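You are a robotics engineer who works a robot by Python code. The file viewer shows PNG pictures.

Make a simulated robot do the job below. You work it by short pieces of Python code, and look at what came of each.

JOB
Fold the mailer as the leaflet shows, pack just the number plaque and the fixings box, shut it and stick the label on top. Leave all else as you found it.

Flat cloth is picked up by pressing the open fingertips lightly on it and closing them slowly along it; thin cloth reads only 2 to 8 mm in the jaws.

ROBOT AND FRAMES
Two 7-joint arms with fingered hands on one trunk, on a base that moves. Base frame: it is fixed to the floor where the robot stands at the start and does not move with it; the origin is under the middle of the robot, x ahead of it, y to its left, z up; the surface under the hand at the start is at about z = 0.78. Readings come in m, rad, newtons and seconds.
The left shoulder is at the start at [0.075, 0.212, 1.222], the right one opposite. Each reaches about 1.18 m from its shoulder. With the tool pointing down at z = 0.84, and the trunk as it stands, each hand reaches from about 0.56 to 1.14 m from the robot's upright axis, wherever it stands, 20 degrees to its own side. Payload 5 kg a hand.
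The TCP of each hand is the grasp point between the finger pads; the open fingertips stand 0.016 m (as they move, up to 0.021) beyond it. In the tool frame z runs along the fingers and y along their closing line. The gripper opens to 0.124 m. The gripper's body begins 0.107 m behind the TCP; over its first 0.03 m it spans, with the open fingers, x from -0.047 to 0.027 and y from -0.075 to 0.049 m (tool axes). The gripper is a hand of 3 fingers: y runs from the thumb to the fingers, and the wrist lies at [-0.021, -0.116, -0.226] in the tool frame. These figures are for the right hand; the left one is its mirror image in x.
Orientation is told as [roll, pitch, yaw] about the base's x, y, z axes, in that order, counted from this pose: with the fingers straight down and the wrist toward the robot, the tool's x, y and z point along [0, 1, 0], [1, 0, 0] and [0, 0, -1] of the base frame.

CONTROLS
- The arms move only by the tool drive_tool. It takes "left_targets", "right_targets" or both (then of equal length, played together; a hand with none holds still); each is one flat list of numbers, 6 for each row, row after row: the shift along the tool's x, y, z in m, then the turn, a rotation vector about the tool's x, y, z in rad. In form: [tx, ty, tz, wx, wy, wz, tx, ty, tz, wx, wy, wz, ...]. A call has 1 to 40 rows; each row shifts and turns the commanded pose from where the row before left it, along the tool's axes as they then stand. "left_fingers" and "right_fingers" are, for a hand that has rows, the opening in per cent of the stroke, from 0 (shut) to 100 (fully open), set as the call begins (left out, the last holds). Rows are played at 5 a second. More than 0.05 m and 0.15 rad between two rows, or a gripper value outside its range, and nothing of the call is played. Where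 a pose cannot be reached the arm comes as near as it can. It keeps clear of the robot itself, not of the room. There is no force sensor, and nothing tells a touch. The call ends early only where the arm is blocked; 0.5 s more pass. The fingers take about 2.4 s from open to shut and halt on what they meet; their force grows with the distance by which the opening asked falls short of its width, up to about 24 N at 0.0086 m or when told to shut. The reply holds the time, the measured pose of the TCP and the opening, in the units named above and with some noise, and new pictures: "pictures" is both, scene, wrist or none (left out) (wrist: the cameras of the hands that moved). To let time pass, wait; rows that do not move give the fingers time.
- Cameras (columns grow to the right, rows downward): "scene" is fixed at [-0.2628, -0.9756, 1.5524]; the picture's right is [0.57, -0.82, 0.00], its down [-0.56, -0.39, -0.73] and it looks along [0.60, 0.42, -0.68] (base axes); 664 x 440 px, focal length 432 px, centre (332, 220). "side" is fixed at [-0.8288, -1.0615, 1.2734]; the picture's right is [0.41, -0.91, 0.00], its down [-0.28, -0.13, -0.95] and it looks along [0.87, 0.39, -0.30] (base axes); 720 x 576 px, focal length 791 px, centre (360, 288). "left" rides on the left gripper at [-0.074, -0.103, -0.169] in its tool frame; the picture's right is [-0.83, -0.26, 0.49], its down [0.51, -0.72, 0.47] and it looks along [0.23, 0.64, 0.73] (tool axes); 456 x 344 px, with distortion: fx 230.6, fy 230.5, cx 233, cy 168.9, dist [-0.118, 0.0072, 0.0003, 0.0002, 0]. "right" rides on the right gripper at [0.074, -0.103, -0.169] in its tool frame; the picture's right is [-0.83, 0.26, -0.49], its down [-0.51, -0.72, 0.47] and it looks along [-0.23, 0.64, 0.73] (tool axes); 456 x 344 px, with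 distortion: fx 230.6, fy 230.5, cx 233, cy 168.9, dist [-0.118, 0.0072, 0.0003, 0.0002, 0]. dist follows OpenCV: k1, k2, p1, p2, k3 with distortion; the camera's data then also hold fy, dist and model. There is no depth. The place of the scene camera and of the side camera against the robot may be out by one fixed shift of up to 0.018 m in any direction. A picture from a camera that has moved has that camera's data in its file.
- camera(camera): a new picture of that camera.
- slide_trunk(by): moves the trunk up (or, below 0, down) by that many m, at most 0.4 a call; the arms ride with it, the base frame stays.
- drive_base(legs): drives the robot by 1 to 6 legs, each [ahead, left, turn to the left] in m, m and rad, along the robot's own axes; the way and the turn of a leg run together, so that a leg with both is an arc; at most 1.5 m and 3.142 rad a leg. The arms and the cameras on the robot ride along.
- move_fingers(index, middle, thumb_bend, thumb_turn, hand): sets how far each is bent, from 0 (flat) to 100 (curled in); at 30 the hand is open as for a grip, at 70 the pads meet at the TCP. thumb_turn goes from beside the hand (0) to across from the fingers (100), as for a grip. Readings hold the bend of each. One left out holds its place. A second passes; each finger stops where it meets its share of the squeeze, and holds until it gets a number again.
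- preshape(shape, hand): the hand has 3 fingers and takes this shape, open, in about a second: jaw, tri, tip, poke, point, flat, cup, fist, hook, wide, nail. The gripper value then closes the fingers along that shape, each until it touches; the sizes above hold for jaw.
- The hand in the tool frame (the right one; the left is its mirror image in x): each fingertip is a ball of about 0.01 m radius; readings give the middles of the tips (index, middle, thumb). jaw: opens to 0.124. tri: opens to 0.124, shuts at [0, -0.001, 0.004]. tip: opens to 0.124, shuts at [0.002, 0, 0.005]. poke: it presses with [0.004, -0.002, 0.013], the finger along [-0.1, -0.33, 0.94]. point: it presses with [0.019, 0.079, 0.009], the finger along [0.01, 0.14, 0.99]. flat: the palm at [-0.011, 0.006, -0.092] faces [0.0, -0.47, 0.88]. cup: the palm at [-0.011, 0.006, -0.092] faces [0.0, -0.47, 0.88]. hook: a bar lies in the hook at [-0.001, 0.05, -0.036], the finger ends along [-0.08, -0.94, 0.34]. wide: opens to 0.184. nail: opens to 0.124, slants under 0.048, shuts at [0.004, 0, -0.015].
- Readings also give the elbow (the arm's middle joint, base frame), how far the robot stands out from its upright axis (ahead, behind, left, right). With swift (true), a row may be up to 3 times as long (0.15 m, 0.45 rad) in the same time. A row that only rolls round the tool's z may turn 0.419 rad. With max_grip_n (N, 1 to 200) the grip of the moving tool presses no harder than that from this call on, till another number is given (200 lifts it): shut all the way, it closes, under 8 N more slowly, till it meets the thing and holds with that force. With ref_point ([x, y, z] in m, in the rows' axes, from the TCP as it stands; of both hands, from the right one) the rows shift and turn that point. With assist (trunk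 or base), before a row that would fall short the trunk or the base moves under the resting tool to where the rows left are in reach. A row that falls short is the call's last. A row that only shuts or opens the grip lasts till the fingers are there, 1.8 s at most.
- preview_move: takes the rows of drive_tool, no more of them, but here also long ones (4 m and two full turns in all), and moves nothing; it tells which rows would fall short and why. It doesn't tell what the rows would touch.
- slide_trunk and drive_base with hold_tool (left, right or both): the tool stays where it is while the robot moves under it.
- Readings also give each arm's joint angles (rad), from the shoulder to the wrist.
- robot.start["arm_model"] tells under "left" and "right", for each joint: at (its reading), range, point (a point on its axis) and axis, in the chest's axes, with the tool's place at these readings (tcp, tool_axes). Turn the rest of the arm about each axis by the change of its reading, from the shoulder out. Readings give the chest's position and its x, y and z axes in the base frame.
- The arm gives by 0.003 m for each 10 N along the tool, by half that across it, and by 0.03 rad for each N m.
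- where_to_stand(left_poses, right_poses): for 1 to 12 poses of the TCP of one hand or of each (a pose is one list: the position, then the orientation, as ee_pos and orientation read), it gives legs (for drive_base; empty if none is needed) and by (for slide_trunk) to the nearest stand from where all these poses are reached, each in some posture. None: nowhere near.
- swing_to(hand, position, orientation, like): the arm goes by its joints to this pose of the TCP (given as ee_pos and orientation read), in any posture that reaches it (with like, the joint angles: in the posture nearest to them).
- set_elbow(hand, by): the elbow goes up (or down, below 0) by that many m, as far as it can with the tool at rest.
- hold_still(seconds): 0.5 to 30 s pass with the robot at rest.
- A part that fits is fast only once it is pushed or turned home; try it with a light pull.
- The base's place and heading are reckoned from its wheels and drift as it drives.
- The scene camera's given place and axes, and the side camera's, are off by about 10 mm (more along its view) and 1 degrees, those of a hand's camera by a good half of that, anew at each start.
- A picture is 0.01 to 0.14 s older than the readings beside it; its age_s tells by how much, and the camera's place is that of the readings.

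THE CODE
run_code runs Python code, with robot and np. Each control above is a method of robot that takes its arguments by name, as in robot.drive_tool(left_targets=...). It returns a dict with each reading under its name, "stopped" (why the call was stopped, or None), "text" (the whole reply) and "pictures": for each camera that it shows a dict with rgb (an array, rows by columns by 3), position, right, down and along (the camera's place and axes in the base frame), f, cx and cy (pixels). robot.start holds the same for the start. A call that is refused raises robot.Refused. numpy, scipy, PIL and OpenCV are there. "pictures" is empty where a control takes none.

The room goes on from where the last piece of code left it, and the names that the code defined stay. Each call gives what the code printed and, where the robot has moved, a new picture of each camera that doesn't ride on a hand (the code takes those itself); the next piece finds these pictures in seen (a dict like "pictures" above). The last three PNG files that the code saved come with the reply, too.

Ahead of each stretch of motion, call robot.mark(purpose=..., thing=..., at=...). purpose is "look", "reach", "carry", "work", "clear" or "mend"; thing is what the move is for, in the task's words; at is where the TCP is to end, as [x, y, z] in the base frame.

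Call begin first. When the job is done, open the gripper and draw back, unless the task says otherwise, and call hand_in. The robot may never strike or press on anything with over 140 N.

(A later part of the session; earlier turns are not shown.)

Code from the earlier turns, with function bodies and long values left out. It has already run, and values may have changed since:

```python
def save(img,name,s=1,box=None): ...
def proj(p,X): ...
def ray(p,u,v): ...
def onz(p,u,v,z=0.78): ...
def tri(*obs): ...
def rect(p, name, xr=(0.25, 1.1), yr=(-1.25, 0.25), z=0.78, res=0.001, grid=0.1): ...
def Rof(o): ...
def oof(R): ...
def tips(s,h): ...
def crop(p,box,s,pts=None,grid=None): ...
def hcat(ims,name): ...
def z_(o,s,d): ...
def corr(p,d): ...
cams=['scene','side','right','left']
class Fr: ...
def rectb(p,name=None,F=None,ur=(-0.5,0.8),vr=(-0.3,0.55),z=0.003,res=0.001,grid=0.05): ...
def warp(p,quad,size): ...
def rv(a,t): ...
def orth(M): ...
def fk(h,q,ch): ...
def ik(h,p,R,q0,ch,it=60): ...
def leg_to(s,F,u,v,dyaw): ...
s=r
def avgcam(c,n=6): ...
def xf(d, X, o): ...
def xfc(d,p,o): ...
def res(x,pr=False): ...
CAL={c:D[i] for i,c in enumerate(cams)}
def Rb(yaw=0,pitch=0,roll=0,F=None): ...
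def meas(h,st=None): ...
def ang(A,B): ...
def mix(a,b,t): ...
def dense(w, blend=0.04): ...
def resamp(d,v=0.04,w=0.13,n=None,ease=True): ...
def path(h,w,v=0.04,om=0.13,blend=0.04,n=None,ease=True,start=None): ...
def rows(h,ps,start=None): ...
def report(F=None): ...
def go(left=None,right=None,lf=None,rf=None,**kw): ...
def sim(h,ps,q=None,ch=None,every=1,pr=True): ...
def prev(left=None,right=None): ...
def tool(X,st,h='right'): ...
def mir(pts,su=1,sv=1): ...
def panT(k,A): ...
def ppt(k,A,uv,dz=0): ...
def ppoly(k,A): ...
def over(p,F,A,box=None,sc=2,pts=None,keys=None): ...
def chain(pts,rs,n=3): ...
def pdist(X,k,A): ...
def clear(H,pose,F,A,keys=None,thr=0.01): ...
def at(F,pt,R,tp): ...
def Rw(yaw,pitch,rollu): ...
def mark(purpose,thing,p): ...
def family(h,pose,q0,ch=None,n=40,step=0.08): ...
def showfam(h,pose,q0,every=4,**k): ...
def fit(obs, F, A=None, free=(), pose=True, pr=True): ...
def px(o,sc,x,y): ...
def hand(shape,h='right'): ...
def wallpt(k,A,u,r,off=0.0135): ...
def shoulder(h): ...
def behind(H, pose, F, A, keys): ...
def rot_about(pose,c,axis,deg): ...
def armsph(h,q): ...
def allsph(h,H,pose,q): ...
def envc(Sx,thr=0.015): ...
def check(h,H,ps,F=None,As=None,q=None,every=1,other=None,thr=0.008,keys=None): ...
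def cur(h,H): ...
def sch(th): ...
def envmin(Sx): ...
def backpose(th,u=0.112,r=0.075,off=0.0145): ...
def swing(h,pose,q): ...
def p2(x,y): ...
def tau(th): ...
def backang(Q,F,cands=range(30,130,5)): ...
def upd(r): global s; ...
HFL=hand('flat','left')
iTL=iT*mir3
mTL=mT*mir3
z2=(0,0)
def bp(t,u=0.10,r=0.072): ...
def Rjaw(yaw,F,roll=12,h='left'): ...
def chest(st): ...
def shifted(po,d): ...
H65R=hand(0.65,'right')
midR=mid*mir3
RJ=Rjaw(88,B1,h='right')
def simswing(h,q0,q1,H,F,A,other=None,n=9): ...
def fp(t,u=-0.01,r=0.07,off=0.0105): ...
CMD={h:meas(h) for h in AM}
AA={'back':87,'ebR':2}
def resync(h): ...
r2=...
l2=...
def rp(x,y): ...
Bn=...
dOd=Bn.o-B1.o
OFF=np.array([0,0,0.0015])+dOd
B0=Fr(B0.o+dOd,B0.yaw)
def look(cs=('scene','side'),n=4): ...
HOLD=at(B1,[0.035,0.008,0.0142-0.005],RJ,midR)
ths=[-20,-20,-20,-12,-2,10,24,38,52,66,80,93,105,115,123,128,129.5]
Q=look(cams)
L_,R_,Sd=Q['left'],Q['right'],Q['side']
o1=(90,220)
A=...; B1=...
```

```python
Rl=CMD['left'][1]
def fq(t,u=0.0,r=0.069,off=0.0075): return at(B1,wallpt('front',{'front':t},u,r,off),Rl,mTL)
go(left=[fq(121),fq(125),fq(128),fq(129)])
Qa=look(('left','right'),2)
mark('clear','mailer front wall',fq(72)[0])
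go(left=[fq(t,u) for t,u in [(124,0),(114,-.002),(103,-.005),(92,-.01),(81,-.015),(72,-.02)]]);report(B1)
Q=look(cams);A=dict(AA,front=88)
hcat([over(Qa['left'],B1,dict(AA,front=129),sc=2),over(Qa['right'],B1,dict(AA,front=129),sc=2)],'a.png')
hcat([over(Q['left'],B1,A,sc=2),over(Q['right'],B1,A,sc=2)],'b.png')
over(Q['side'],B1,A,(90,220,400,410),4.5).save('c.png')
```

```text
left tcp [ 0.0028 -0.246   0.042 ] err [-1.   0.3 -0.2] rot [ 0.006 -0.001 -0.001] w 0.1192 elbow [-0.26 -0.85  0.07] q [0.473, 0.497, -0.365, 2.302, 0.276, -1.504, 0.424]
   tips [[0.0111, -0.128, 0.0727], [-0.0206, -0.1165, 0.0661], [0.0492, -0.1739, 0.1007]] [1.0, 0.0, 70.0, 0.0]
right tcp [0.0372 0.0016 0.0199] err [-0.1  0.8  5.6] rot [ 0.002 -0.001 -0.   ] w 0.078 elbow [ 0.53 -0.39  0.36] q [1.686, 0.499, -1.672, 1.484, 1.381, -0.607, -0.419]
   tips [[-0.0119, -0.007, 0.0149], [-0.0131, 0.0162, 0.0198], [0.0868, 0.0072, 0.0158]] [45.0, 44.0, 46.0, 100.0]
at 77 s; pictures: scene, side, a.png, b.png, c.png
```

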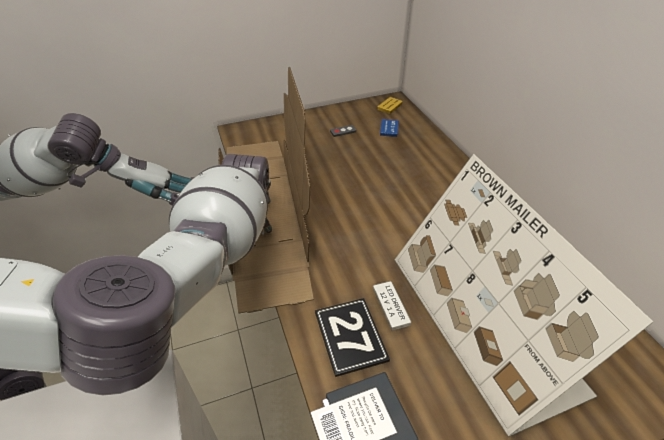

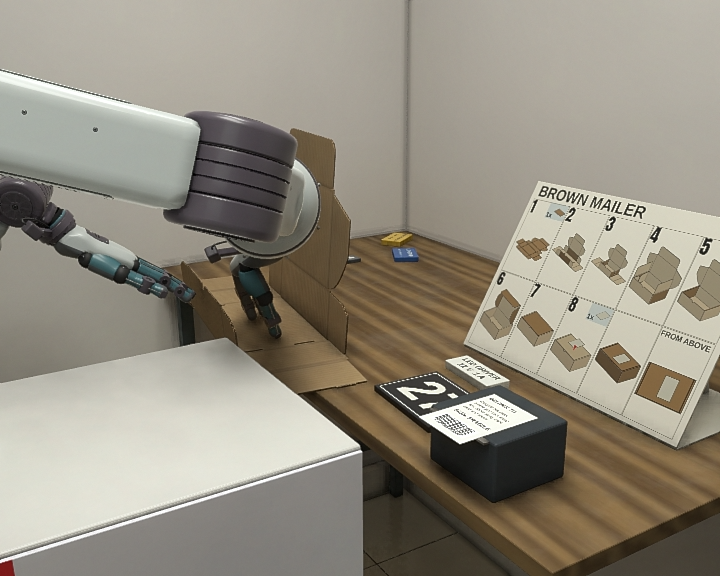

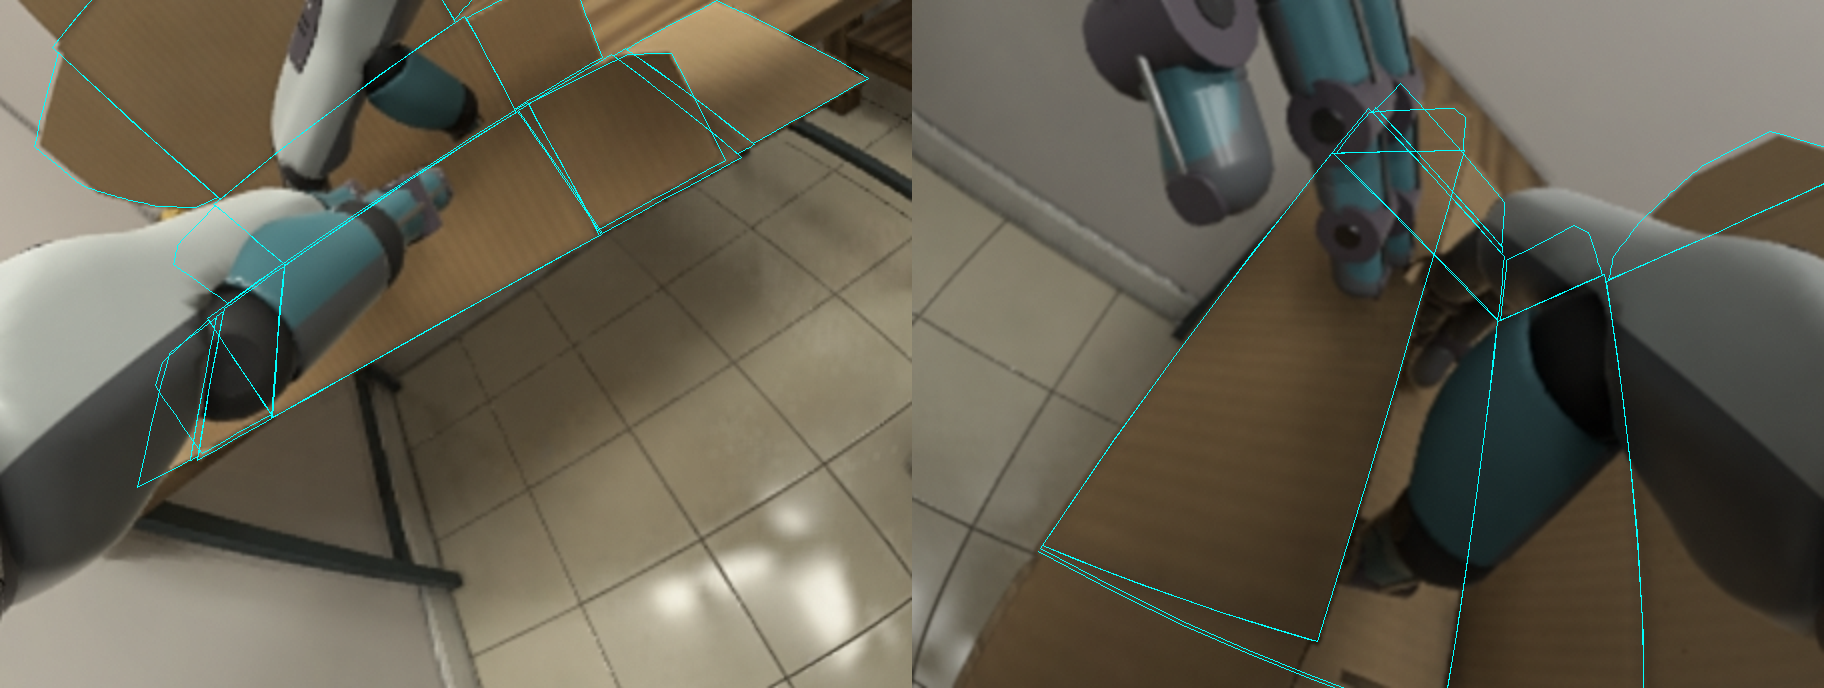

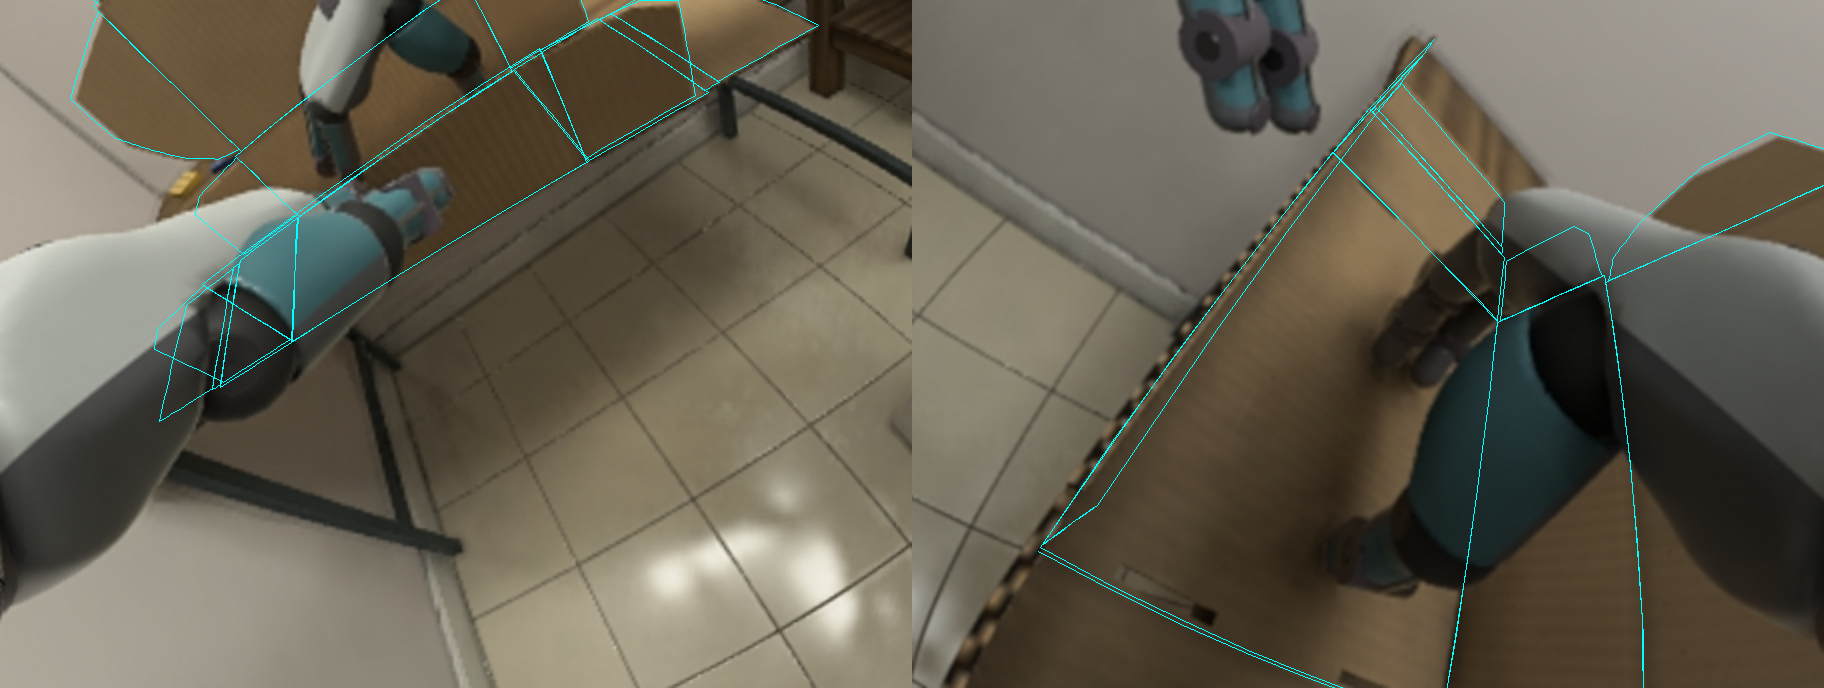

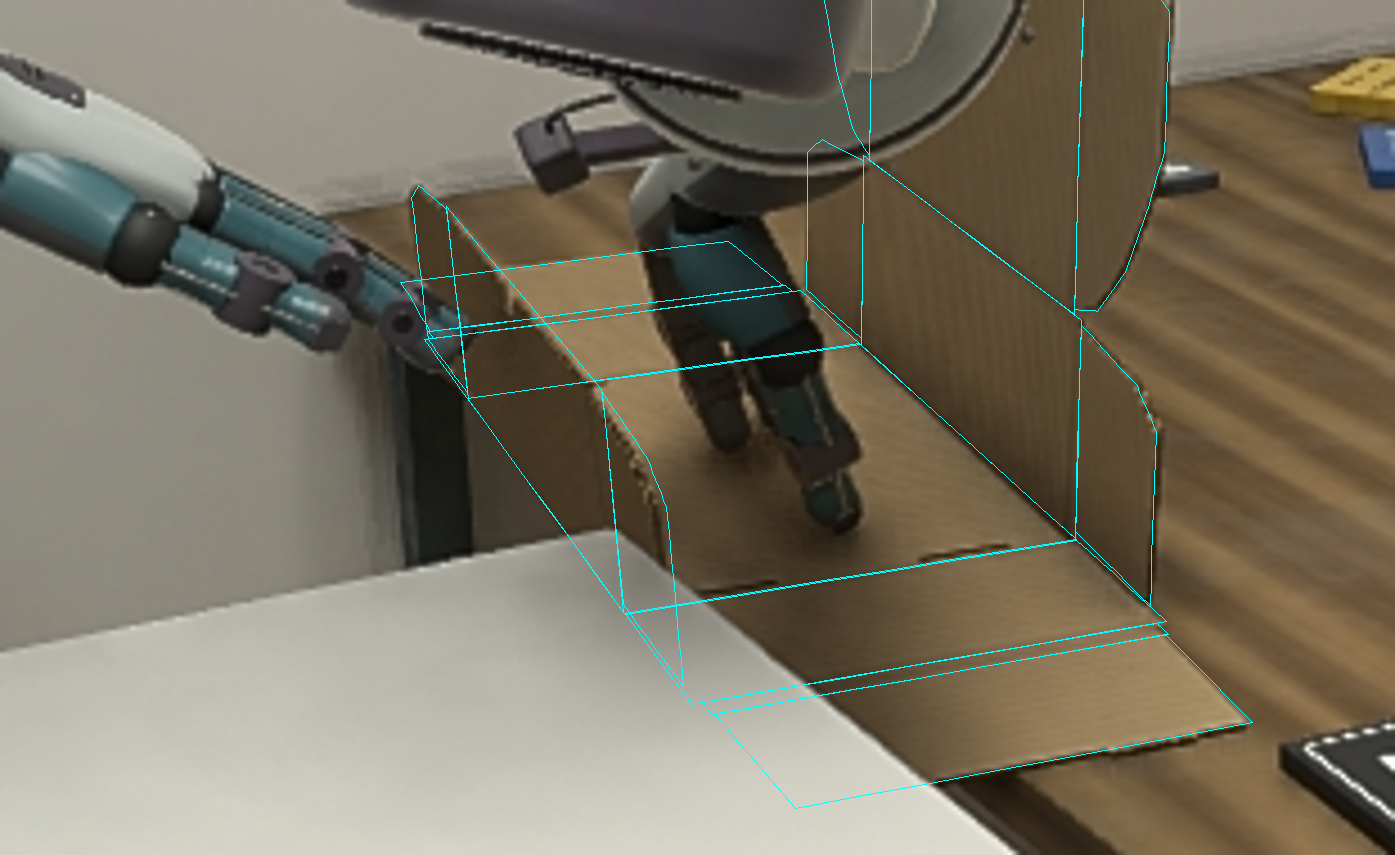

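```python
AA={'back':86,'front':86,'ebR':2}
def pushed(H,pose,F,A,k,a0,amax=175,tol=0.0):
    # smallest angle >= a0 at which panel k is clear of the hand
    X=F.l(pose[0]+H[:,:3]@pose[1].T)
    for a in np.arange(a0,amax,1.0):
        B=dict(A);B[k]=a;d,dz=pdist(X,k,B);c=d-H[:,3]
        if c.min()>-tol: return a,int(c.argmin())
    return amax,-1
def earsim(h,H,ps,F,A,keys,other=None,q=None,every=1):
    As=[];A=dict(A);cur_={k:A.get(k,0) for k in keys};rest=dict(cur_)
    for po in ps:
        for k in keys:
            a=cur_[k]
            # spring back while free, then be pushed
            X=F.l(po[0]+H[:,:3]@po[1].T)
            def cl(a):
                B=dict(A);B[k]=a;return (pdist(X,k,B)[0]-H[:,3]).min()
            while cl(a)<-0.0015 and a<175: a+=1
            while a>rest[k] and cl(a-1)>-0.0015: a-=1
            cur_[k]=a;rest[k]=max(rest[k],a-42);A[k]=a
        As.append(dict(A))
    print({k:[int(a[k]) for a in As] for k in keys},'rest',rest)
    return As
def LE(u,v,z,yaw,pitch=-22,roll=0): return at(B1,[u,v,z],Rb(yaw,pitch,roll,B1),iTL)
w1=[LE(-0.10,-0.155,0.07,-20,-10),LE(-0.182,-0.14,0.055,-45),LE(-0.18,-0.085,0.052,-55),LE(-0.172,-0.052,0.052,-65),LE(-0.148,-0.032,0.052,-75),LE(-0.12,-0.028,0.052,-82),LE(-0.097,-0.034,0.052,-85)]
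p1=path('left',w1,v=0.022,blend=0.02)
w2=[LE(-0.16,-0.02,0.058,-88),LE(-0.245,0.03,0.06,-90),LE(-0.245,0.112,0.052,-92),LE(-0.195,0.115,0.048,-95),LE(-0.193,0.075,0.048,-95),LE(-0.18,0.04,0.048,-95),LE(-0.155,0.015,0.048,-93),LE(-0.125,0.005,0.048,-90),LE(-0.103,0.003,0.048,-90)]
p2_=path('left',w2,v=0.025,blend=0.02,start=w1[-1])
OH=cur('right',H65R)
As=earsim('left',HFL,p1+p2_,B1,AA,['efL','ebL'])
qs=check('left',HFL,p1+p2_,B1,As,other=OH,every=2,thr=0.006)
```

```text
{'efL': [0, 0, 0, 0, 0, 0, 0, 0, 0, 0, 0, 0, 0, 0, 10, 25, 38, 50, 60, 69, 78, 91, 108, 123, 130, 119, 97, 88, 88, 88, 88, 88, 88, 88, 88, 88, 88, 88, 88, 88, 88, 88, 88, 88, 93], 'ebL': [0, 0, 0, 0, 0, 0, 0, 0, 0, 0, 0, 0, 0, 0, 0, 0, 0, 0, 0, 0, 0, 0, 0, 0, 0, 0, 0, 0, 0, 0, 0, 0, 0, 0, 0, 0, 0, 6, 4, 48, 66, 89, 112, 127, 133]} rest {'efL': 88, 'ebL': 91}
0  m0.22 q [ 0.5  0.5 -0.3  2.3  0.3 -1.5  0.4] el [-0.27 -0.85  0.08] {}
2  m0.26 q [ 0.5  0.6 -0.3  2.3  0.5 -1.5  0.3] el [-0.31 -0.85  0.1 ] {}
4  m0.31 q [ 0.5  0.7 -0.2  2.2  0.7 -1.5  0.1] el [-0.34 -0.85  0.13] {}
6  m0.38 q [ 0.5  0.8 -0.2  2.1  0.9 -1.5 -0. ] el [-0.37 -0.84  0.16] {'wallL': (12, 54)}
8  m0.49 q [ 0.6  0.8 -0.2  2.   1.  -1.5 -0.2] el [-0.39 -0.82  0.18] {'wallL': (-7, 54)}
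10  m0.47 q [ 0.7  0.8 -0.3  1.9  1.1 -1.5 -0.4] el [-0.4  -0.79  0.2 ] {'wallL': (-17, 54)}
12  m0.40 q [ 0.8  0.9 -0.3  1.8  1.1 -1.6 -0.6] el [-0.41 -0.76  0.22] {'wallL': (-20, 54)}
14  m0.36 q [ 1.   0.8 -0.4  1.6  1.1 -1.7 -0.7] el [-0.4  -0.72  0.23] {'wallL': (-11, 54), 'efL': (-1, 9, 'out')}
16  m0.34 q [ 1.1  0.7 -0.5  1.5  1.1 -1.7 -0.9] el [-0.38 -0.68  0.23] {'wallL': (7, 54), 'efL': (-1, 9, 'out')}
18  m0.33 q [ 1.2  0.7 -0.5  1.3  1.1 -1.7 -1.1] el [-0.36 -0.63  0.24] {'efL': (0, 9, 'out')}
20  m0.31 q [ 1.3  0.6 -0.6  1.2  1.1 -1.7 -1.2] el [-0.33 -0.59  0.25] {'efL': (-1, 9, 'out')}
22  m0.30 q [ 1.3  0.5 -0.6  1.1  1.1 -1.7 -1.4] el [-0.31 -0.56  0.26] {'efL': (-1, 19, 'out')}
24  m0.28 q [ 1.3  0.5 -0.7  1.2  1.1 -1.7 -1.4] el [-0.3  -0.56  0.26] {'efL': (-1, 19, 'out')}
26  m0.29 q [ 1.4  0.5 -0.7  1.1  1.1 -1.7 -1.5] el [-0.3  -0.54  0.28] {'efL': (-1, 19, 'out')}
28  m0.31 q [ 1.5  0.5 -0.7  0.8  1.1 -1.7 -1.7] el [-0.29 -0.52  0.31] {}
30  m0.37 q [ 1.6  0.4 -0.7  0.5  1.1 -1.6 -1.9] el [-0.25 -0.48  0.36] {}
32 e0.036 m0.06 q [ 1.8  0.3 -0.7  0.1  1.  -1.5 -2.1] el [-0.2  -0.43  0.42] {}
34 e0.077 m0.06 q [ 1.8  0.2 -0.7  0.1  1.  -1.5 -2.1] el [-0.19 -0.43  0.42] {}
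36 e0.081 m0.06 q [ 1.8  0.2 -0.7  0.1  0.9 -1.5 -2.1] el [-0.16 -0.42  0.42] {}
38 e0.041 m0.06 q [ 1.8  0.2 -0.7  0.1  1.  -1.5 -2.1] el [-0.17 -0.42  0.42] {'ebL': (0, 4, 'out')}
40 e0.007 m0.00 q [ 1.8  0.2 -0.7  0.   1.  -1.5 -2.1] el [-0.16 -0.42  0.42] {'ebL': (-1, 19, 'out')}
42 e0.039 m0.00 q [ 1.8  0.2 -0.7  0.   1.  -1.6 -2. ] el [-0.15 -0.42  0.42] {'ebL': (-1, 9, 'out')}
44 e0.052 m0.00 q [ 1.8  0.1 -0.7  0.   1.  -1.6 -2. ] el [-0.13 -0.42  0.42] {'efL': (-1, 29, 'out'), 'ebL': (-1, 9, 'out')}
at 77 s; pictures: none, as the robot has not moved
```

```python
famL=showfam('left',meas('left'),np.array(s['left_joint angles']),every=2,n=10)
w1=[LE(-0.10,-0.155,0.07,-10,-10),LE(-0.175,-0.14,0.055,-25),LE(-0.172,-0.088,0.052,-35),LE(-0.165,-0.055,0.052,-48),LE(-0.146,-0.035,0.052,-60),LE(-0.12,-0.028,0.052,-70),LE(-0.097,-0.033,0.052,-75)]
p1=path('left',w1,v=0.022,blend=0.02)
w2=[LE(-0.16,-0.02,0.058,-70),LE(-0.24,0.03,0.06,-55),LE(-0.24,0.118,0.05,-48,-28),LE(-0.2,0.118,0.04,-50,-28),LE(-0.196,0.075,0.042,-55,-28),LE(-0.18,0.04,0.045,-62,-25),LE(-0.155,0.016,0.048,-68),LE(-0.122,0.006,0.048,-72),LE(-0.097,0.004,0.048,-72)]
p2_=path('left',w2,v=0.025,blend=0.02,start=w1[-1])
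As=earsim('left',HFL,p1+p2_,B1,AA,['efL','ebL'])
qst=min(famL,key=lambda q:abs(B0.l(fk('left',q,chest(s))[2][3])[0]+0.16))
qs=check('left',HFL,p1+p2_,B1,As,other=OH,every=2,thr=0.006,q=qst)
```

```text
0 [ 0.36  0.02 -0.07  2.3   0.09 -1.6  -0.09] el [-0.04 -0.87  0.02]
2 [ 0.37  0.12 -0.12  2.3   0.13 -1.59  0.02] el [-0.09 -0.87  0.02]
4 [ 0.39  0.22 -0.18  2.3   0.17 -1.57  0.12] el [-0.13 -0.87  0.03]
6 [ 0.41  0.31 -0.24  2.3   0.21 -1.55  0.22] el [-0.18 -0.87  0.04]
8 [ 0.43  0.41 -0.3   2.3   0.24 -1.53  0.33] el [-0.22 -0.86  0.05]
10 [ 0.47  0.5  -0.36  2.3   0.27 -1.5   0.43] el [-0.26 -0.85  0.07]
12 [ 0.51  0.58 -0.44  2.3   0.3  -1.48  0.52] el [-0.29 -0.84  0.09]
14 [ 0.56  0.66 -0.52  2.3   0.33 -1.45  0.62] el [-0.32 -0.83  0.12]
16 [ 0.62  0.74 -0.6   2.3   0.35 -1.41  0.7 ] el [-0.35 -0.81  0.14]
18 [ 0.69  0.8  -0.69  2.3   0.36 -1.38  0.79] el [-0.38 -0.8   0.17]
20 [ 0.77  0.86 -0.79  2.3   0.38 -1.35  0.86] el [-0.4  -0.79  0.19]
{'efL': [0, 0, 0, 0, 0, 0, 0, 0, 0, 0, 0, 0, 2, 18, 33, 45, 56, 66, 79, 93, 108, 123, 137, 117, 95, 95, 95, 95, 95, 95, 95, 95, 95, 95, 95, 95, 95, 102, 112], 'ebL': [0, 0, 0, 0, 0, 0, 0, 0, 0, 0, 0, 0, 0, 0, 0, 0, 0, 0, 0, 0, 0, 0, 0, 0, 0, 0, 0, 0, 0, 0, 0, 0, 4, 27, 33, 0, 0, 0, 0]} rest {'efL': 95, 'ebL': 0}
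0  m0.22 q [ 0.4  0.3 -0.2  2.3  0.2 -1.6  0.2] el [-0.17 -0.86  0.04] {}
2  m0.24 q [ 0.4  0.4 -0.1  2.3  0.4 -1.6  0.1] el [-0.2  -0.86  0.05] {}
4  m0.29 q [ 0.5  0.4 -0.   2.2  0.5 -1.7 -0. ] el [-0.23 -0.85  0.06] {}
6  m0.31 q [ 0.5  0.5  0.   2.2  0.6 -1.7 -0.1] el [-0.27 -0.84  0.08] {}
8  m0.26 q [ 0.6  0.5 -0.   2.1  0.7 -1.7 -0.2] el [-0.29 -0.81  0.1 ] {}
10  m0.21 q [ 0.7  0.6 -0.   1.9  0.8 -1.8 -0.3] el [-0.32 -0.78  0.12] {}
12  m0.19 q [ 0.8  0.6 -0.1  1.8  0.8 -1.8 -0.5] el [-0.33 -0.74  0.14] {'efL': (-1, 9, 'out')}
14  m0.21 q [ 0.9  0.6 -0.2  1.7  0.9 -1.8 -0.6] el [-0.33 -0.7   0.16] {'efL': (0, 9, 'out')}
16  m0.23 q [ 1.   0.6 -0.3  1.5  0.9 -1.8 -0.8] el [-0.32 -0.66  0.18] {'efL': (0, 9, 'out')}
18  m0.23 q [ 1.1  0.5 -0.3  1.4  0.9 -1.8 -1. ] el [-0.31 -0.62  0.2 ] {'efL': (-1, 19, 'out')}
20  m0.23 q [ 1.2  0.5 -0.4  1.3  0.9 -1.8 -1.2] el [-0.29 -0.59  0.22] {'efL': (-1, 19, 'out')}
22  m0.21 q [ 1.2  0.5 -0.5  1.3  0.9 -1.8 -1.3] el [-0.28 -0.58  0.22] {'efL': (-1, 29, 'out')}
24  m0.23 q [ 1.2  0.5 -0.4  1.2  0.9 -1.8 -1.3] el [-0.29 -0.57  0.23] {'efL': (0, 19, 'out')}
26  m0.27 q [ 1.3  0.5 -0.4  1.1  0.9 -1.7 -1.2] el [-0.3  -0.56  0.25] {}
28  m0.34 q [ 1.4  0.5 -0.4  0.9  0.8 -1.7 -1.2] el [-0.29 -0.54  0.28] {}
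30  m0.44 q [ 1.6  0.4 -0.5  0.6  0.8 -1.6 -1.2] el [-0.24 -0.48  0.33] {}
32  m0.43 q [ 1.5  0.3 -0.5  0.6  0.7 -1.6 -1.2] el [-0.23 -0.48  0.32] {'ebL': (-1, 15, 'out')}
34  m0.31 q [ 1.4  0.4 -0.5  0.9  0.8 -1.7 -1.2] el [-0.27 -0.53  0.27] {'ebL': (-1, 4, 'out')}
36  m0.26 q [ 1.3  0.4 -0.4  1.1  0.9 -1.7 -1.3] el [-0.27 -0.55  0.24] {}
38  m0.25 q [ 1.3  0.4 -0.5  1.1  0.9 -1.8 -1.3] el [-0.26 -0.55  0.23] {'efL': (-1, 29, 'out')}
at 77 s; pictures: none, as the robot has not moved
```

```python
def pushpose(H,F,A,k,uv,R,tps,bite=0.001,side=-1):
    # put the leading one of the tips on the face of panel k at flat point uv
    Rk,t=panT(k,A);n=F.d(Rk[:,2])*(-side) # push direction
    tp=max(tps,key=lambda x:(R@x)@n)
    po=(F.w(ppt(k,A,uv))-n*(0.013)-R@tp,R)
    for i in range(40):
        X=F.l(po[0]+H[:,:3]@R.T);c=(pdist(X,k,A)[0]-H[:,3]).min()
        if c>-bite-0.0005: break
        po=(po[0]-n*0.001,R)
    return po
def earpath(H,F,A,k,al,Rf,tps,r=0.058,z=0.045):
    g=1 if k[-1]=='R' else -1;sv=1 if k[1]=='b' else -1
    return [pushpose(H,F,dict(A,**{k:a}),k,(g*(0.13+r),sv*(0.088+z)),Rf(a),tps,bite=0.003) for a in al]
al=[-14,0,18,36,54,72,90,106,120,131]
e1=earpath(HFL,B1,AA,'efL',al,lambda a:Rb(np.interp(a,[0,130],[-25,-75]),-22,0,B1),[iTL,mTL],z=0.05)
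e2=earpath(HFL,B1,AA,'ebL',al,lambda a:Rb(np.interp(a,[0,130],[-50,-75]),np.interp(a,[0,90],[-26,-22]),0,B1),[iTL,mTL],r=0.06,z=0.042)
for e in (e1,e2): print([B1.l(p+R@iTL).round(3).tolist() for p,R in e])
p1=path('left',[LE(-0.10,-0.15,0.07,-10,-10)]+e1,v=0.022,blend=0.02)
p2_=path('left',[LE(-0.16,-0.02,0.058,-70),LE(-0.24,0.03,0.06,-55),LE(-0.24,0.118,0.05,-48,-26)]+e2,v=0.025,blend=0.02,start=e1[-1])
As=earsim('left',HFL,p1+p2_,B1,AA,['efL','ebL'])
qs=check('left',HFL,p1+p2_,B1,As,other=OH,every=3,thr=0.006,q=qst)
```

```text
[[-0.158, -0.139, 0.062], [-0.163, -0.126, 0.063], [-0.167, -0.11, 0.064], [-0.166, -0.094, 0.065], [-0.159, -0.081, 0.067], [-0.16, -0.04, 0.056], [-0.143, -0.034, 0.057], [-0.127, -0.032, 0.057], [-0.112, -0.035, 0.057], [-0.102, -0.039, 0.057]]
[[-0.182, 0.132, 0.042], [-0.19, 0.113, 0.043], [-0.192, 0.088, 0.045], [-0.186, 0.066, 0.047], [-0.176, 0.05, 0.048], [-0.161, 0.038, 0.049], [-0.143, 0.031, 0.049], [-0.124, -0.003, 0.06], [-0.11, 0.0, 0.06], [-0.101, 0.005, 0.06]]
{'efL': [0, 0, 0, 0, 0, 0, 0, 0, 0, 0, 0, 1, 15, 29, 44, 57, 65, 73, 88, 106, 122, 130, 115, 92, 88, 88, 88, 88, 88, 88, 88, 88, 88, 88, 88, 88, 88, 88, 88, 88], 'ebL': [0, 0, 0, 0, 0, 0, 0, 0, 0, 0, 0, 0, 0, 0, 0, 0, 0, 0, 0, 0, 0, 0, 0, 0, 0, 0, 0, 0, 0, 0, 0, 0, 0, 9, 10, 39, 0, 0, 0, 0]} rest {'efL': 88, 'ebL': 0}
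0  m0.22 q [ 0.4  0.3 -0.2  2.3  0.2 -1.6  0.2] el [-0.17 -0.86  0.04] {}
3  m0.27 q [ 0.5  0.4 -0.1  2.2  0.5 -1.6  0. ] el [-0.22 -0.85  0.05] {}
6  m0.30 q [ 0.5  0.5 -0.   2.2  0.7 -1.7 -0.1] el [-0.27 -0.83  0.08] {}
9  m0.20 q [ 0.7  0.6 -0.   2.   0.8 -1.8 -0.3] el [-0.31 -0.78  0.12] {}
12  m0.18 q [ 0.8  0.6 -0.1  1.8  0.9 -1.8 -0.5] el [-0.33 -0.73  0.15] {'efL': (-1, 9, 'out')}
15  m0.20 q [ 1.   0.6 -0.3  1.6  0.9 -1.8 -0.8] el [-0.32 -0.67  0.18] {'efL': (-1, 9, 'out')}
18  m0.23 q [ 1.1  0.5 -0.4  1.3  0.9 -1.8 -1. ] el [-0.3  -0.61  0.21] {'efL': (-1, 19, 'out')}
21  m0.20 q [ 1.2  0.5 -0.4  1.3  0.9 -1.8 -1.3] el [-0.28 -0.58  0.22] {'front': (5, 29, 'in'), 'efL': (-1, 19, 'out')}
24  m0.24 q [ 1.3  0.5 -0.4  1.1  0.9 -1.8 -1.3] el [-0.29 -0.57  0.24] {}
27  m0.34 q [ 1.4  0.5 -0.4  0.9  0.9 -1.7 -1.2] el [-0.29 -0.54  0.28] {}
30  m0.42 q [ 1.6  0.3 -0.5  0.5  0.7 -1.5 -1.2] el [-0.23 -0.46  0.35] {}
33  m0.41 q [ 1.5  0.4 -0.5  0.7  0.8 -1.6 -1.1] el [-0.24 -0.49  0.31] {'ebL': (-1, 14, 'out')}
36  m0.28 q [ 1.3  0.4 -0.4  1.   0.9 -1.7 -1.3] el [-0.26 -0.54  0.25] {}
39  m0.23 q [ 1.3  0.4 -0.5  1.1  0.9 -1.8 -1.3] el [-0.26 -0.54  0.24] {'efL': (5, 29, 'in')}
at 77 s; pictures: none, as the robot has not moved
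```

```python
e2=earpath(HFL,B1,AA,'ebL',al,lambda a:Rb(np.interp(a,[0,130],[-52,-75]),np.interp(a,[0,90],[-26,-22]),0,B1),[iTL,mTL],r=0.058,z=0.042)
w2=[LE(-0.16,-0.02,0.058,-70),LE(-0.24,0.03,0.06,-57),LE(-0.243,0.122,0.05,-52,-26)]
p1=path('left',[LE(-0.10,-0.15,0.07,-10,-10),e1[0]],v=0.035,blend=0.03,ease=False)+path('left',e1[1:],v=0.015,blend=0.01,start=e1[0])
p2_=path('left',w2+[e2[0]],v=0.032,blend=0.025,start=e1[-1],ease=False)+path('left',e2[1:],v=0.015,blend=0.01,start=e2[0])
fine=lambda ps,k=4:[mix(a,b,t) for a,b in zip(ps[:-1],ps[1:]) for t in np.arange(k)/k]+[ps[-1]]
As=earsim('left',HFL,fine(p1+p2_,3),B1,AA,['efL','ebL'])[::3]
qs=check('left',HFL,p1+p2_,B1,As,other=OH,every=3,thr=0.004,q=qst);print(len(p1),len(p2_))
```

```text
{'efL': [0, 0, 0, 0, 0, 0, 0, 0, 0, 0, 0, 0, 0, 0, 0, 0, 0, 0, 0, 0, 0, 0, 0, 1, 5, 8, 11, 14, 17, 20, 23, 26, 30, 33, 36, 40, 43, 46, 50, 53, 55, 57, 59, 61, 63, 64, 65, 67, 68, 71, 73, 75, 79, 83, 86, 90, 95, 98, 103, 108, 112, 116, 120, 124, 126, 128, 130, 120, 110, 100, 90, 88, 88, 88, 88, 88, 88, 88, 88, 88, 88, 88, 88, 88, 88, 88, 88, 88, 88, 88, 88, 88, 88, 88, 88, 88, 88, 88, 88, 88, 88, 88, 88, 88, 88, 88, 88, 88, 88, 88, 88, 88, 88, 88, 88, 88, 88, 88, 88, 88, 88, 88, 88, 88, 88, 88, 88, 88, 88, 88], 'ebL': [0, 0, 0, 0, 0, 0, 0, 0, 0, 0, 0, 0, 0, 0, 0, 0, 0, 0, 0, 0, 0, 0, 0, 0, 0, 0, 0, 0, 0, 0, 0, 0, 0, 0, 0, 0, 0, 0, 0, 0, 0, 0, 0, 0, 0, 0, 0, 0, 0, 0, 0, 0, 0, 0, 0, 0, 0, 0, 0, 0, 0, 0, 0, 0, 0, 0, 0, 0, 0, 0, 0, 0, 0, 0, 0, 0, 0, 0, 0, 0, 0, 0, 0, 0, 0, 0, 0, 0, 0, 0, 0, 0, 0, 0, 0, 0, 0, 0, 1, 5, 9, 13, 16, 21, 26, 31, 36, 43, 50, 57, 63, 69, 75, 81, 86, 90, 92, 95, 98, 100, 102, 107, 111, 115, 118, 122, 125, 127, 128, 130]} rest {'efL': 88, 'ebL': 88}
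0  m0.23 q [ 0.4  0.3 -0.1  2.3  0.3 -1.6  0.1] el [-0.18 -0.86  0.04] {}
3  m0.31 q [ 0.5  0.5 -0.   2.2  0.6 -1.7 -0.1] el [-0.26 -0.84  0.08] {}
6  m0.16 q [ 0.7  0.6 -0.1  1.9  0.8 -1.8 -0.4] el [-0.33 -0.76  0.14] {}
9  m0.18 q [ 0.8  0.6 -0.1  1.8  0.9 -1.8 -0.5] el [-0.33 -0.73  0.15] {'efL': (-1, 9, 'out')}
12  m0.19 q [ 0.9  0.6 -0.2  1.6  0.9 -1.8 -0.7] el [-0.33 -0.69  0.17] {'efL': (-1, 9, 'out')}
15  m0.21 q [ 1.   0.6 -0.3  1.5  0.9 -1.8 -0.9] el [-0.32 -0.65  0.19] {'efL': (-1, 9, 'out')}
18  m0.23 q [ 1.1  0.5 -0.4  1.4  0.9 -1.8 -1. ] el [-0.3  -0.61  0.2 ] {'efL': (-1, 19, 'out')}
21  m0.21 q [ 1.2  0.5 -0.4  1.3  0.9 -1.8 -1.2] el [-0.29 -0.58  0.22] {'efL': (-1, 19, 'out')}
24  m0.24 q [ 1.3  0.5 -0.4  1.1  0.9 -1.8 -1.3] el [-0.29 -0.57  0.24] {}
27  m0.37 q [ 1.4  0.5 -0.4  0.8  0.8 -1.6 -1.3] el [-0.28 -0.52  0.29] {}
30  m0.28 q [ 1.7  0.3 -0.5  0.3  0.7 -1.5 -1.3] el [-0.2  -0.45  0.38] {}
33  m0.44 q [ 1.5  0.3 -0.5  0.6  0.8 -1.6 -1.2] el [-0.23 -0.48  0.32] {'ebL': (-1, 14, 'out')}
36  m0.34 q [ 1.4  0.4 -0.5  0.9  0.8 -1.7 -1.2] el [-0.26 -0.52  0.27] {'ebL': (-1, 19, 'out')}
39  m0.27 q [ 1.3  0.4 -0.4  1.   0.9 -1.7 -1.3] el [-0.27 -0.54  0.25] {'ebL': (-1, 19, 'out')}
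42  m0.23 q [ 1.3  0.4 -0.5  1.1  0.9 -1.8 -1.3] el [-0.26 -0.54  0.24] {'ebL': (-1, 9, 'out')}
43  m0.24 q [ 1.3  0.4 -0.5  1.1  0.9 -1.8 -1.3] el [-0.26 -0.54  0.24] {'ebL': (-1, 9, 'out')}
23 21
at 77 s; pictures: none, as the robot has not moved
```

```python
def earsim(h,H,ps,F,A,keys,k_=3):
    ps=fine(ps,k_);As=[];A=dict(A);cur_={k:A.get(k,0) for k in keys};rest=dict(cur_)
    for po in ps:
        X=F.l(po[0]+H[:,:3]@po[1].T)
        for k in keys:
            a=cur_[k]
            def cl(a): return (pdist(X,k,dict(A,**{k:a}))[0]-H[:,3]).min()
            while cl(a)<-0.0015 and a<175: a+=1
            while a>rest[k] and cl(a-1)>-0.0015: a-=1
            cur_[k]=a;rest[k]=max(rest[k],a-42);A[k]=a
        As.append(dict(A))
    As=As[::k_];print({k:[int(a[k]) for a in As] for k in keys},'rest',rest)
    return As
mark('work','mailer front left ear',e1[-1][0])
upd(robot.set_elbow(hand='left',by=-0.036));print(B0.l(s['left_elbow']))
if B0.l(s['left_elbow'])[0]>-0.2:
    go(left=p1);report(B1)
Q=look(cams);A=dict(AA,efL=130)
hcat([over(Q['left'],B1,A,sc=2),over(Q['right'],B1,A,sc=2)],'a.png')
```

```text
[-0.170552   -0.86604768  0.037     ]
left tcp [-0.2258 -0.0547  0.0726] err [-2.3  0.7  0.1] rot [0.006 0.001 0.002] w 0.0 elbow [-0.31 -0.59  0.23] q [1.237, 0.536, -0.534, 1.279, 1.026, -1.754, -1.223]
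   tips [[-0.1082, -0.0394, 0.0537], [-0.1037, -0.0065, 0.0463], [-0.1293, -0.0816, 0.1004]] [0.0, 0.0, 70.0, 0.0]
right tcp [0.0371 0.0016 0.0199] err [-0.2  0.8  5.6] rot [ 0.002 -0.003 -0.   ] w 0.0784 elbow [ 0.53 -0.39  0.36] q [1.688, 0.499, -1.672, 1.484, 1.381, -0.607, -0.417]
   tips [[-0.0119, -0.0071, 0.0148], [-0.0132, 0.0161, 0.0197], [0.0867, 0.0071, 0.0159]] [44.0, 44.0, 46.0, 100.0]
at 84 s; pictures: scene, side, a.png
```

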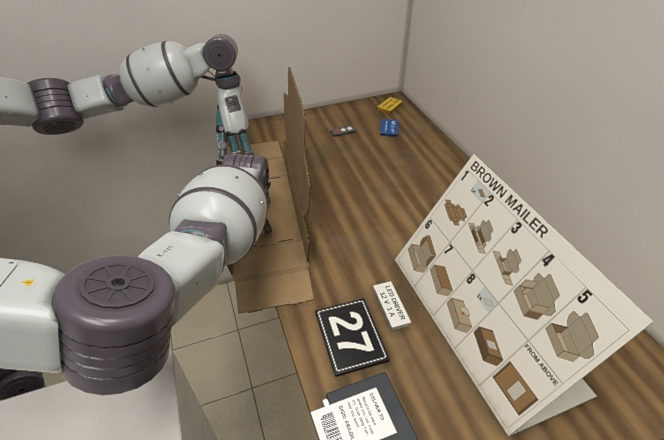

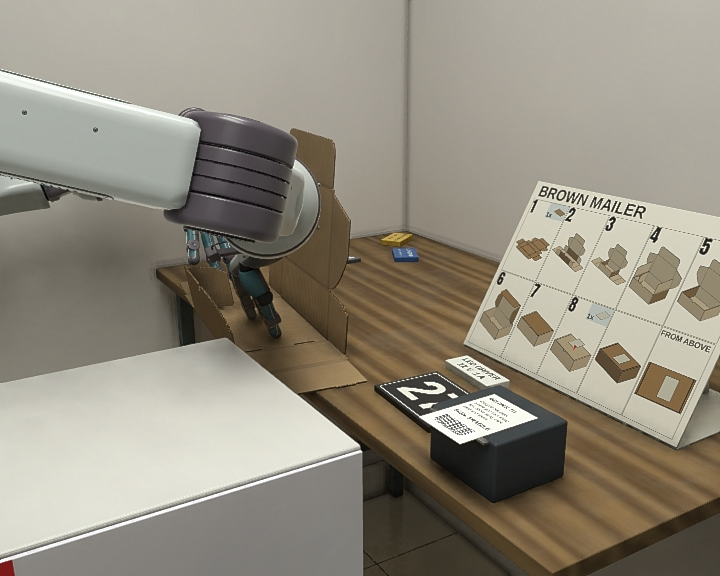

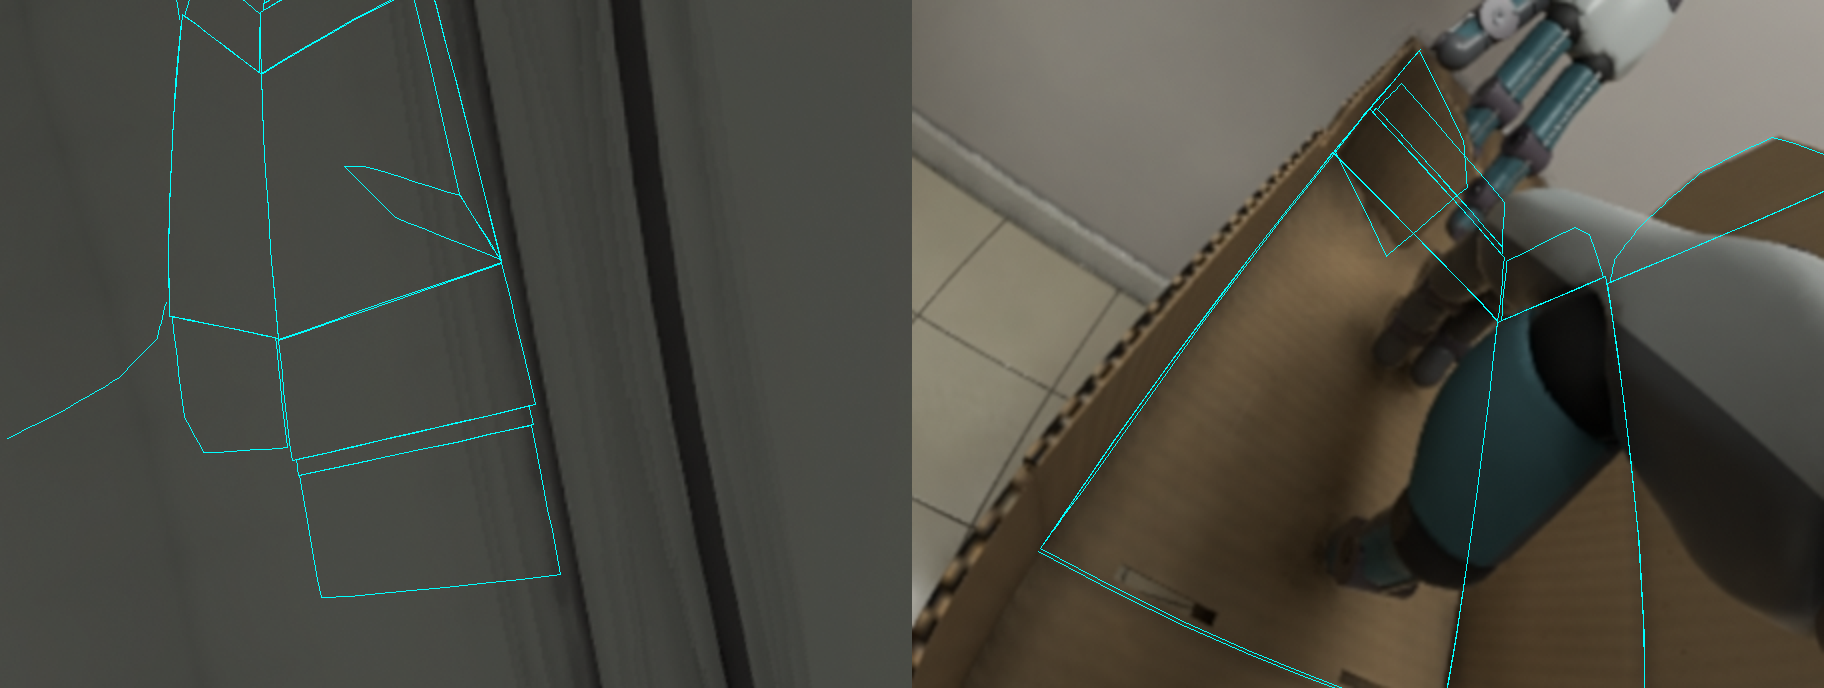

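```python
e2=earpath(HFL,B1,AA,'ebL',[-12,0,18,36,54,72,90,106,120,134],lambda a:Rb(np.interp(a,[0,130],[-52,-75]),np.interp(a,[0,90],[-19,-19]),0,B1),[iTL,mTL],r=0.058,z=0.042)
more=shifted(CMD['left'],B1.d([0.004,-0.002,0]))
w2=[LE(-0.16,-0.02,0.058,-70,-20),LE(-0.24,0.03,0.06,-57,-19),LE(-0.243,0.12,0.05,-52,-19)]
p2_=[more]+path('left',w2+[e2[0]],v=0.032,blend=0.025,start=more,ease=False)+path('left',e2[1:],v=0.015,blend=0.01,start=e2[0])
AA['efL']=86
As=earsim('left',HFL,p2_,B1,dict(AA,efL=86),['ebL'])
qs=check('left',HFL,p2_,B1,As,other=OH,every=2,thr=0.004);prev(left=p2_)
```

```text
{'ebL': [0, 0, 0, 0, 0, 0, 0, 0, 0, 0, 0, 6, 18, 31, 51, 71, 88, 96, 104, 117, 128, 133]} rest {'ebL': 91}
0  m0.25 q [ 1.2  0.5 -0.5  1.3  1.  -1.8 -1.2] el [-0.3  -0.58  0.23] {'front': (4, 29, 'in'), 'efL': (2, 29, 'in')}
2  m0.29 q [ 1.3  0.5 -0.5  1.1  1.  -1.7 -1.3] el [-0.31 -0.58  0.25] {}
4  m0.36 q [ 1.4  0.5 -0.5  0.9  1.  -1.6 -1.2] el [-0.31 -0.56  0.27] {}
6  m0.48 q [ 1.5  0.4 -0.5  0.6  0.9 -1.5 -1.3] el [-0.27 -0.5   0.32] {}
8  m0.33 q [ 1.6  0.3 -0.5  0.4  0.9 -1.4 -1.3] el [-0.22 -0.46  0.36] {}
10  m0.51 q [ 1.5  0.3 -0.5  0.5  0.9 -1.5 -1.2] el [-0.23 -0.48  0.32] {}
12  m0.46 q [ 1.5  0.4 -0.5  0.7  0.9 -1.5 -1.2] el [-0.26 -0.5   0.3 ] {'ebL': (-1, 14, 'out')}
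14  m0.39 q [ 1.4  0.5 -0.5  0.9  1.  -1.6 -1.2] el [-0.28 -0.53  0.28] {'ebL': (-1, 19, 'out')}
16  m0.35 q [ 1.4  0.5 -0.5  1.   1.  -1.7 -1.3] el [-0.28 -0.54  0.26] {'ebL': (-1, 19, 'out')}
18  m0.30 q [ 1.3  0.5 -0.5  1.1  1.  -1.7 -1.3] el [-0.29 -0.56  0.25] {'efL': (3, 16, 'out'), 'ebL': (-1, 9, 'out')}
20  m0.29 q [ 1.3  0.5 -0.5  1.1  1.  -1.7 -1.3] el [-0.28 -0.55  0.25] {'efL': (2, 29, 'in'), 'ebL': (-1, 9, 'out')}
21  m0.29 q [ 1.3  0.5 -0.5  1.1  1.  -1.7 -1.3] el [-0.27 -0.54  0.25] {'efL': (3, 29, 'in'), 'ebL': (-1, 9, 'out')}
every row is in reach
left fingertips at the last pose, as now bent (base frame): [[0.366, -0.252, 0.838], [0.389, -0.276, 0.83], [0.351, -0.204, 0.882]]
at 84 s; pictures: scene, side
```

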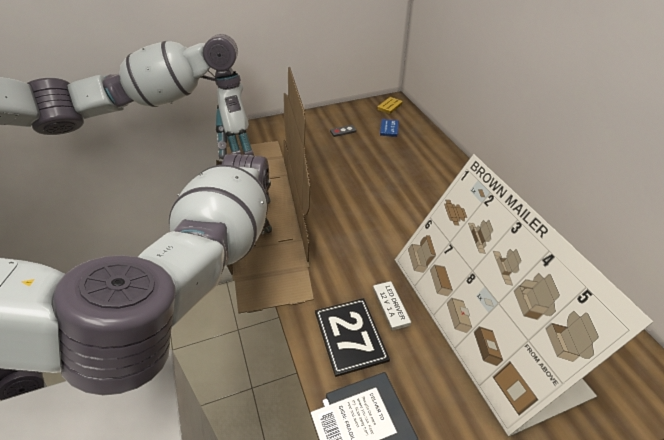

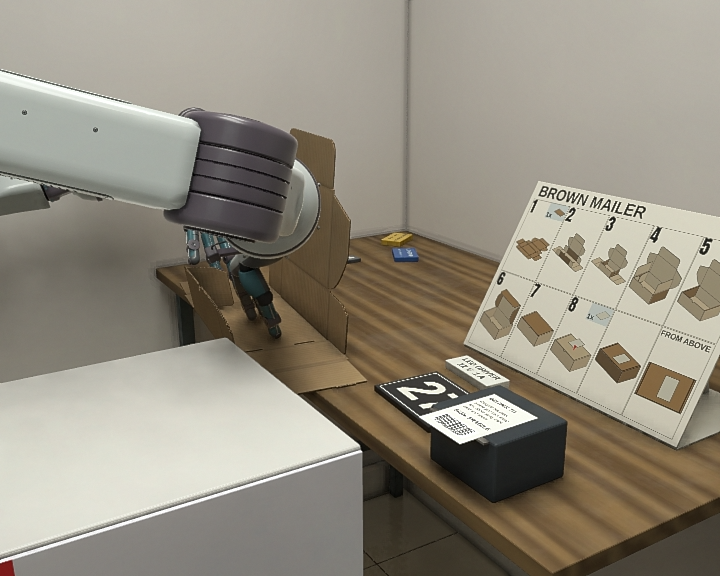

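```python
mark('work','mailer back left ear',e2[-1][0])
go(left=p2_);report(B1)
Qa=look(('right','side'),2)
out=path('left',[LE(-0.175,-0.005,0.065,-68,-18),LE(-0.185,-0.04,0.13,-50,-14)],v=0.03,blend=0.03)
mark('clear','mailer',out[-1][0])
go(left=out)
Q=look(cams);A=dict(AA,efL=86,ebL=88)
hcat([over(Qa['right'],B1,dict(AA,ebL=130),(150,0,456,200),3),over(Q['right'],B1,A,(150,0,456,200),3)],'a.png')
over(Q['left'],B1,A,sc=2.5).save('b.png')
```

```text
left tcp [-0.2292 -0.0101  0.0694] err [-6.9 -1.5  0.9] rot [0.007 0.    0.015] w 0.1191 elbow [-0.28 -0.55  0.25] q [1.318, 0.461, -0.529, 1.082, 1.016, -1.709, -1.304]
   tips [[-0.1111, 0.0028, 0.0571], [-0.1065, 0.04, 0.0501], [-0.1339, -0.0363, 0.1016]] [3.0, 0.0, 70.0, 0.0]
right tcp [ 0.0378 -0.0015  0.0212] err [ 0.6 -2.3  6.9] rot [-0.002  0.007  0.003] w 0.0778 elbow [ 0.53 -0.39  0.37] q [1.684, 0.504, -1.669, 1.489, 1.393, -0.604, -0.428]
   tips [[-0.0069, -0.0092, 0.0165], [-0.0118, 0.0125, 0.021], [0.0911, 0.0009, 0.0162]] [47.0, 44.0, 45.0, 99.0]
at 91 s; pictures: scene, side, a.png, b.png
```

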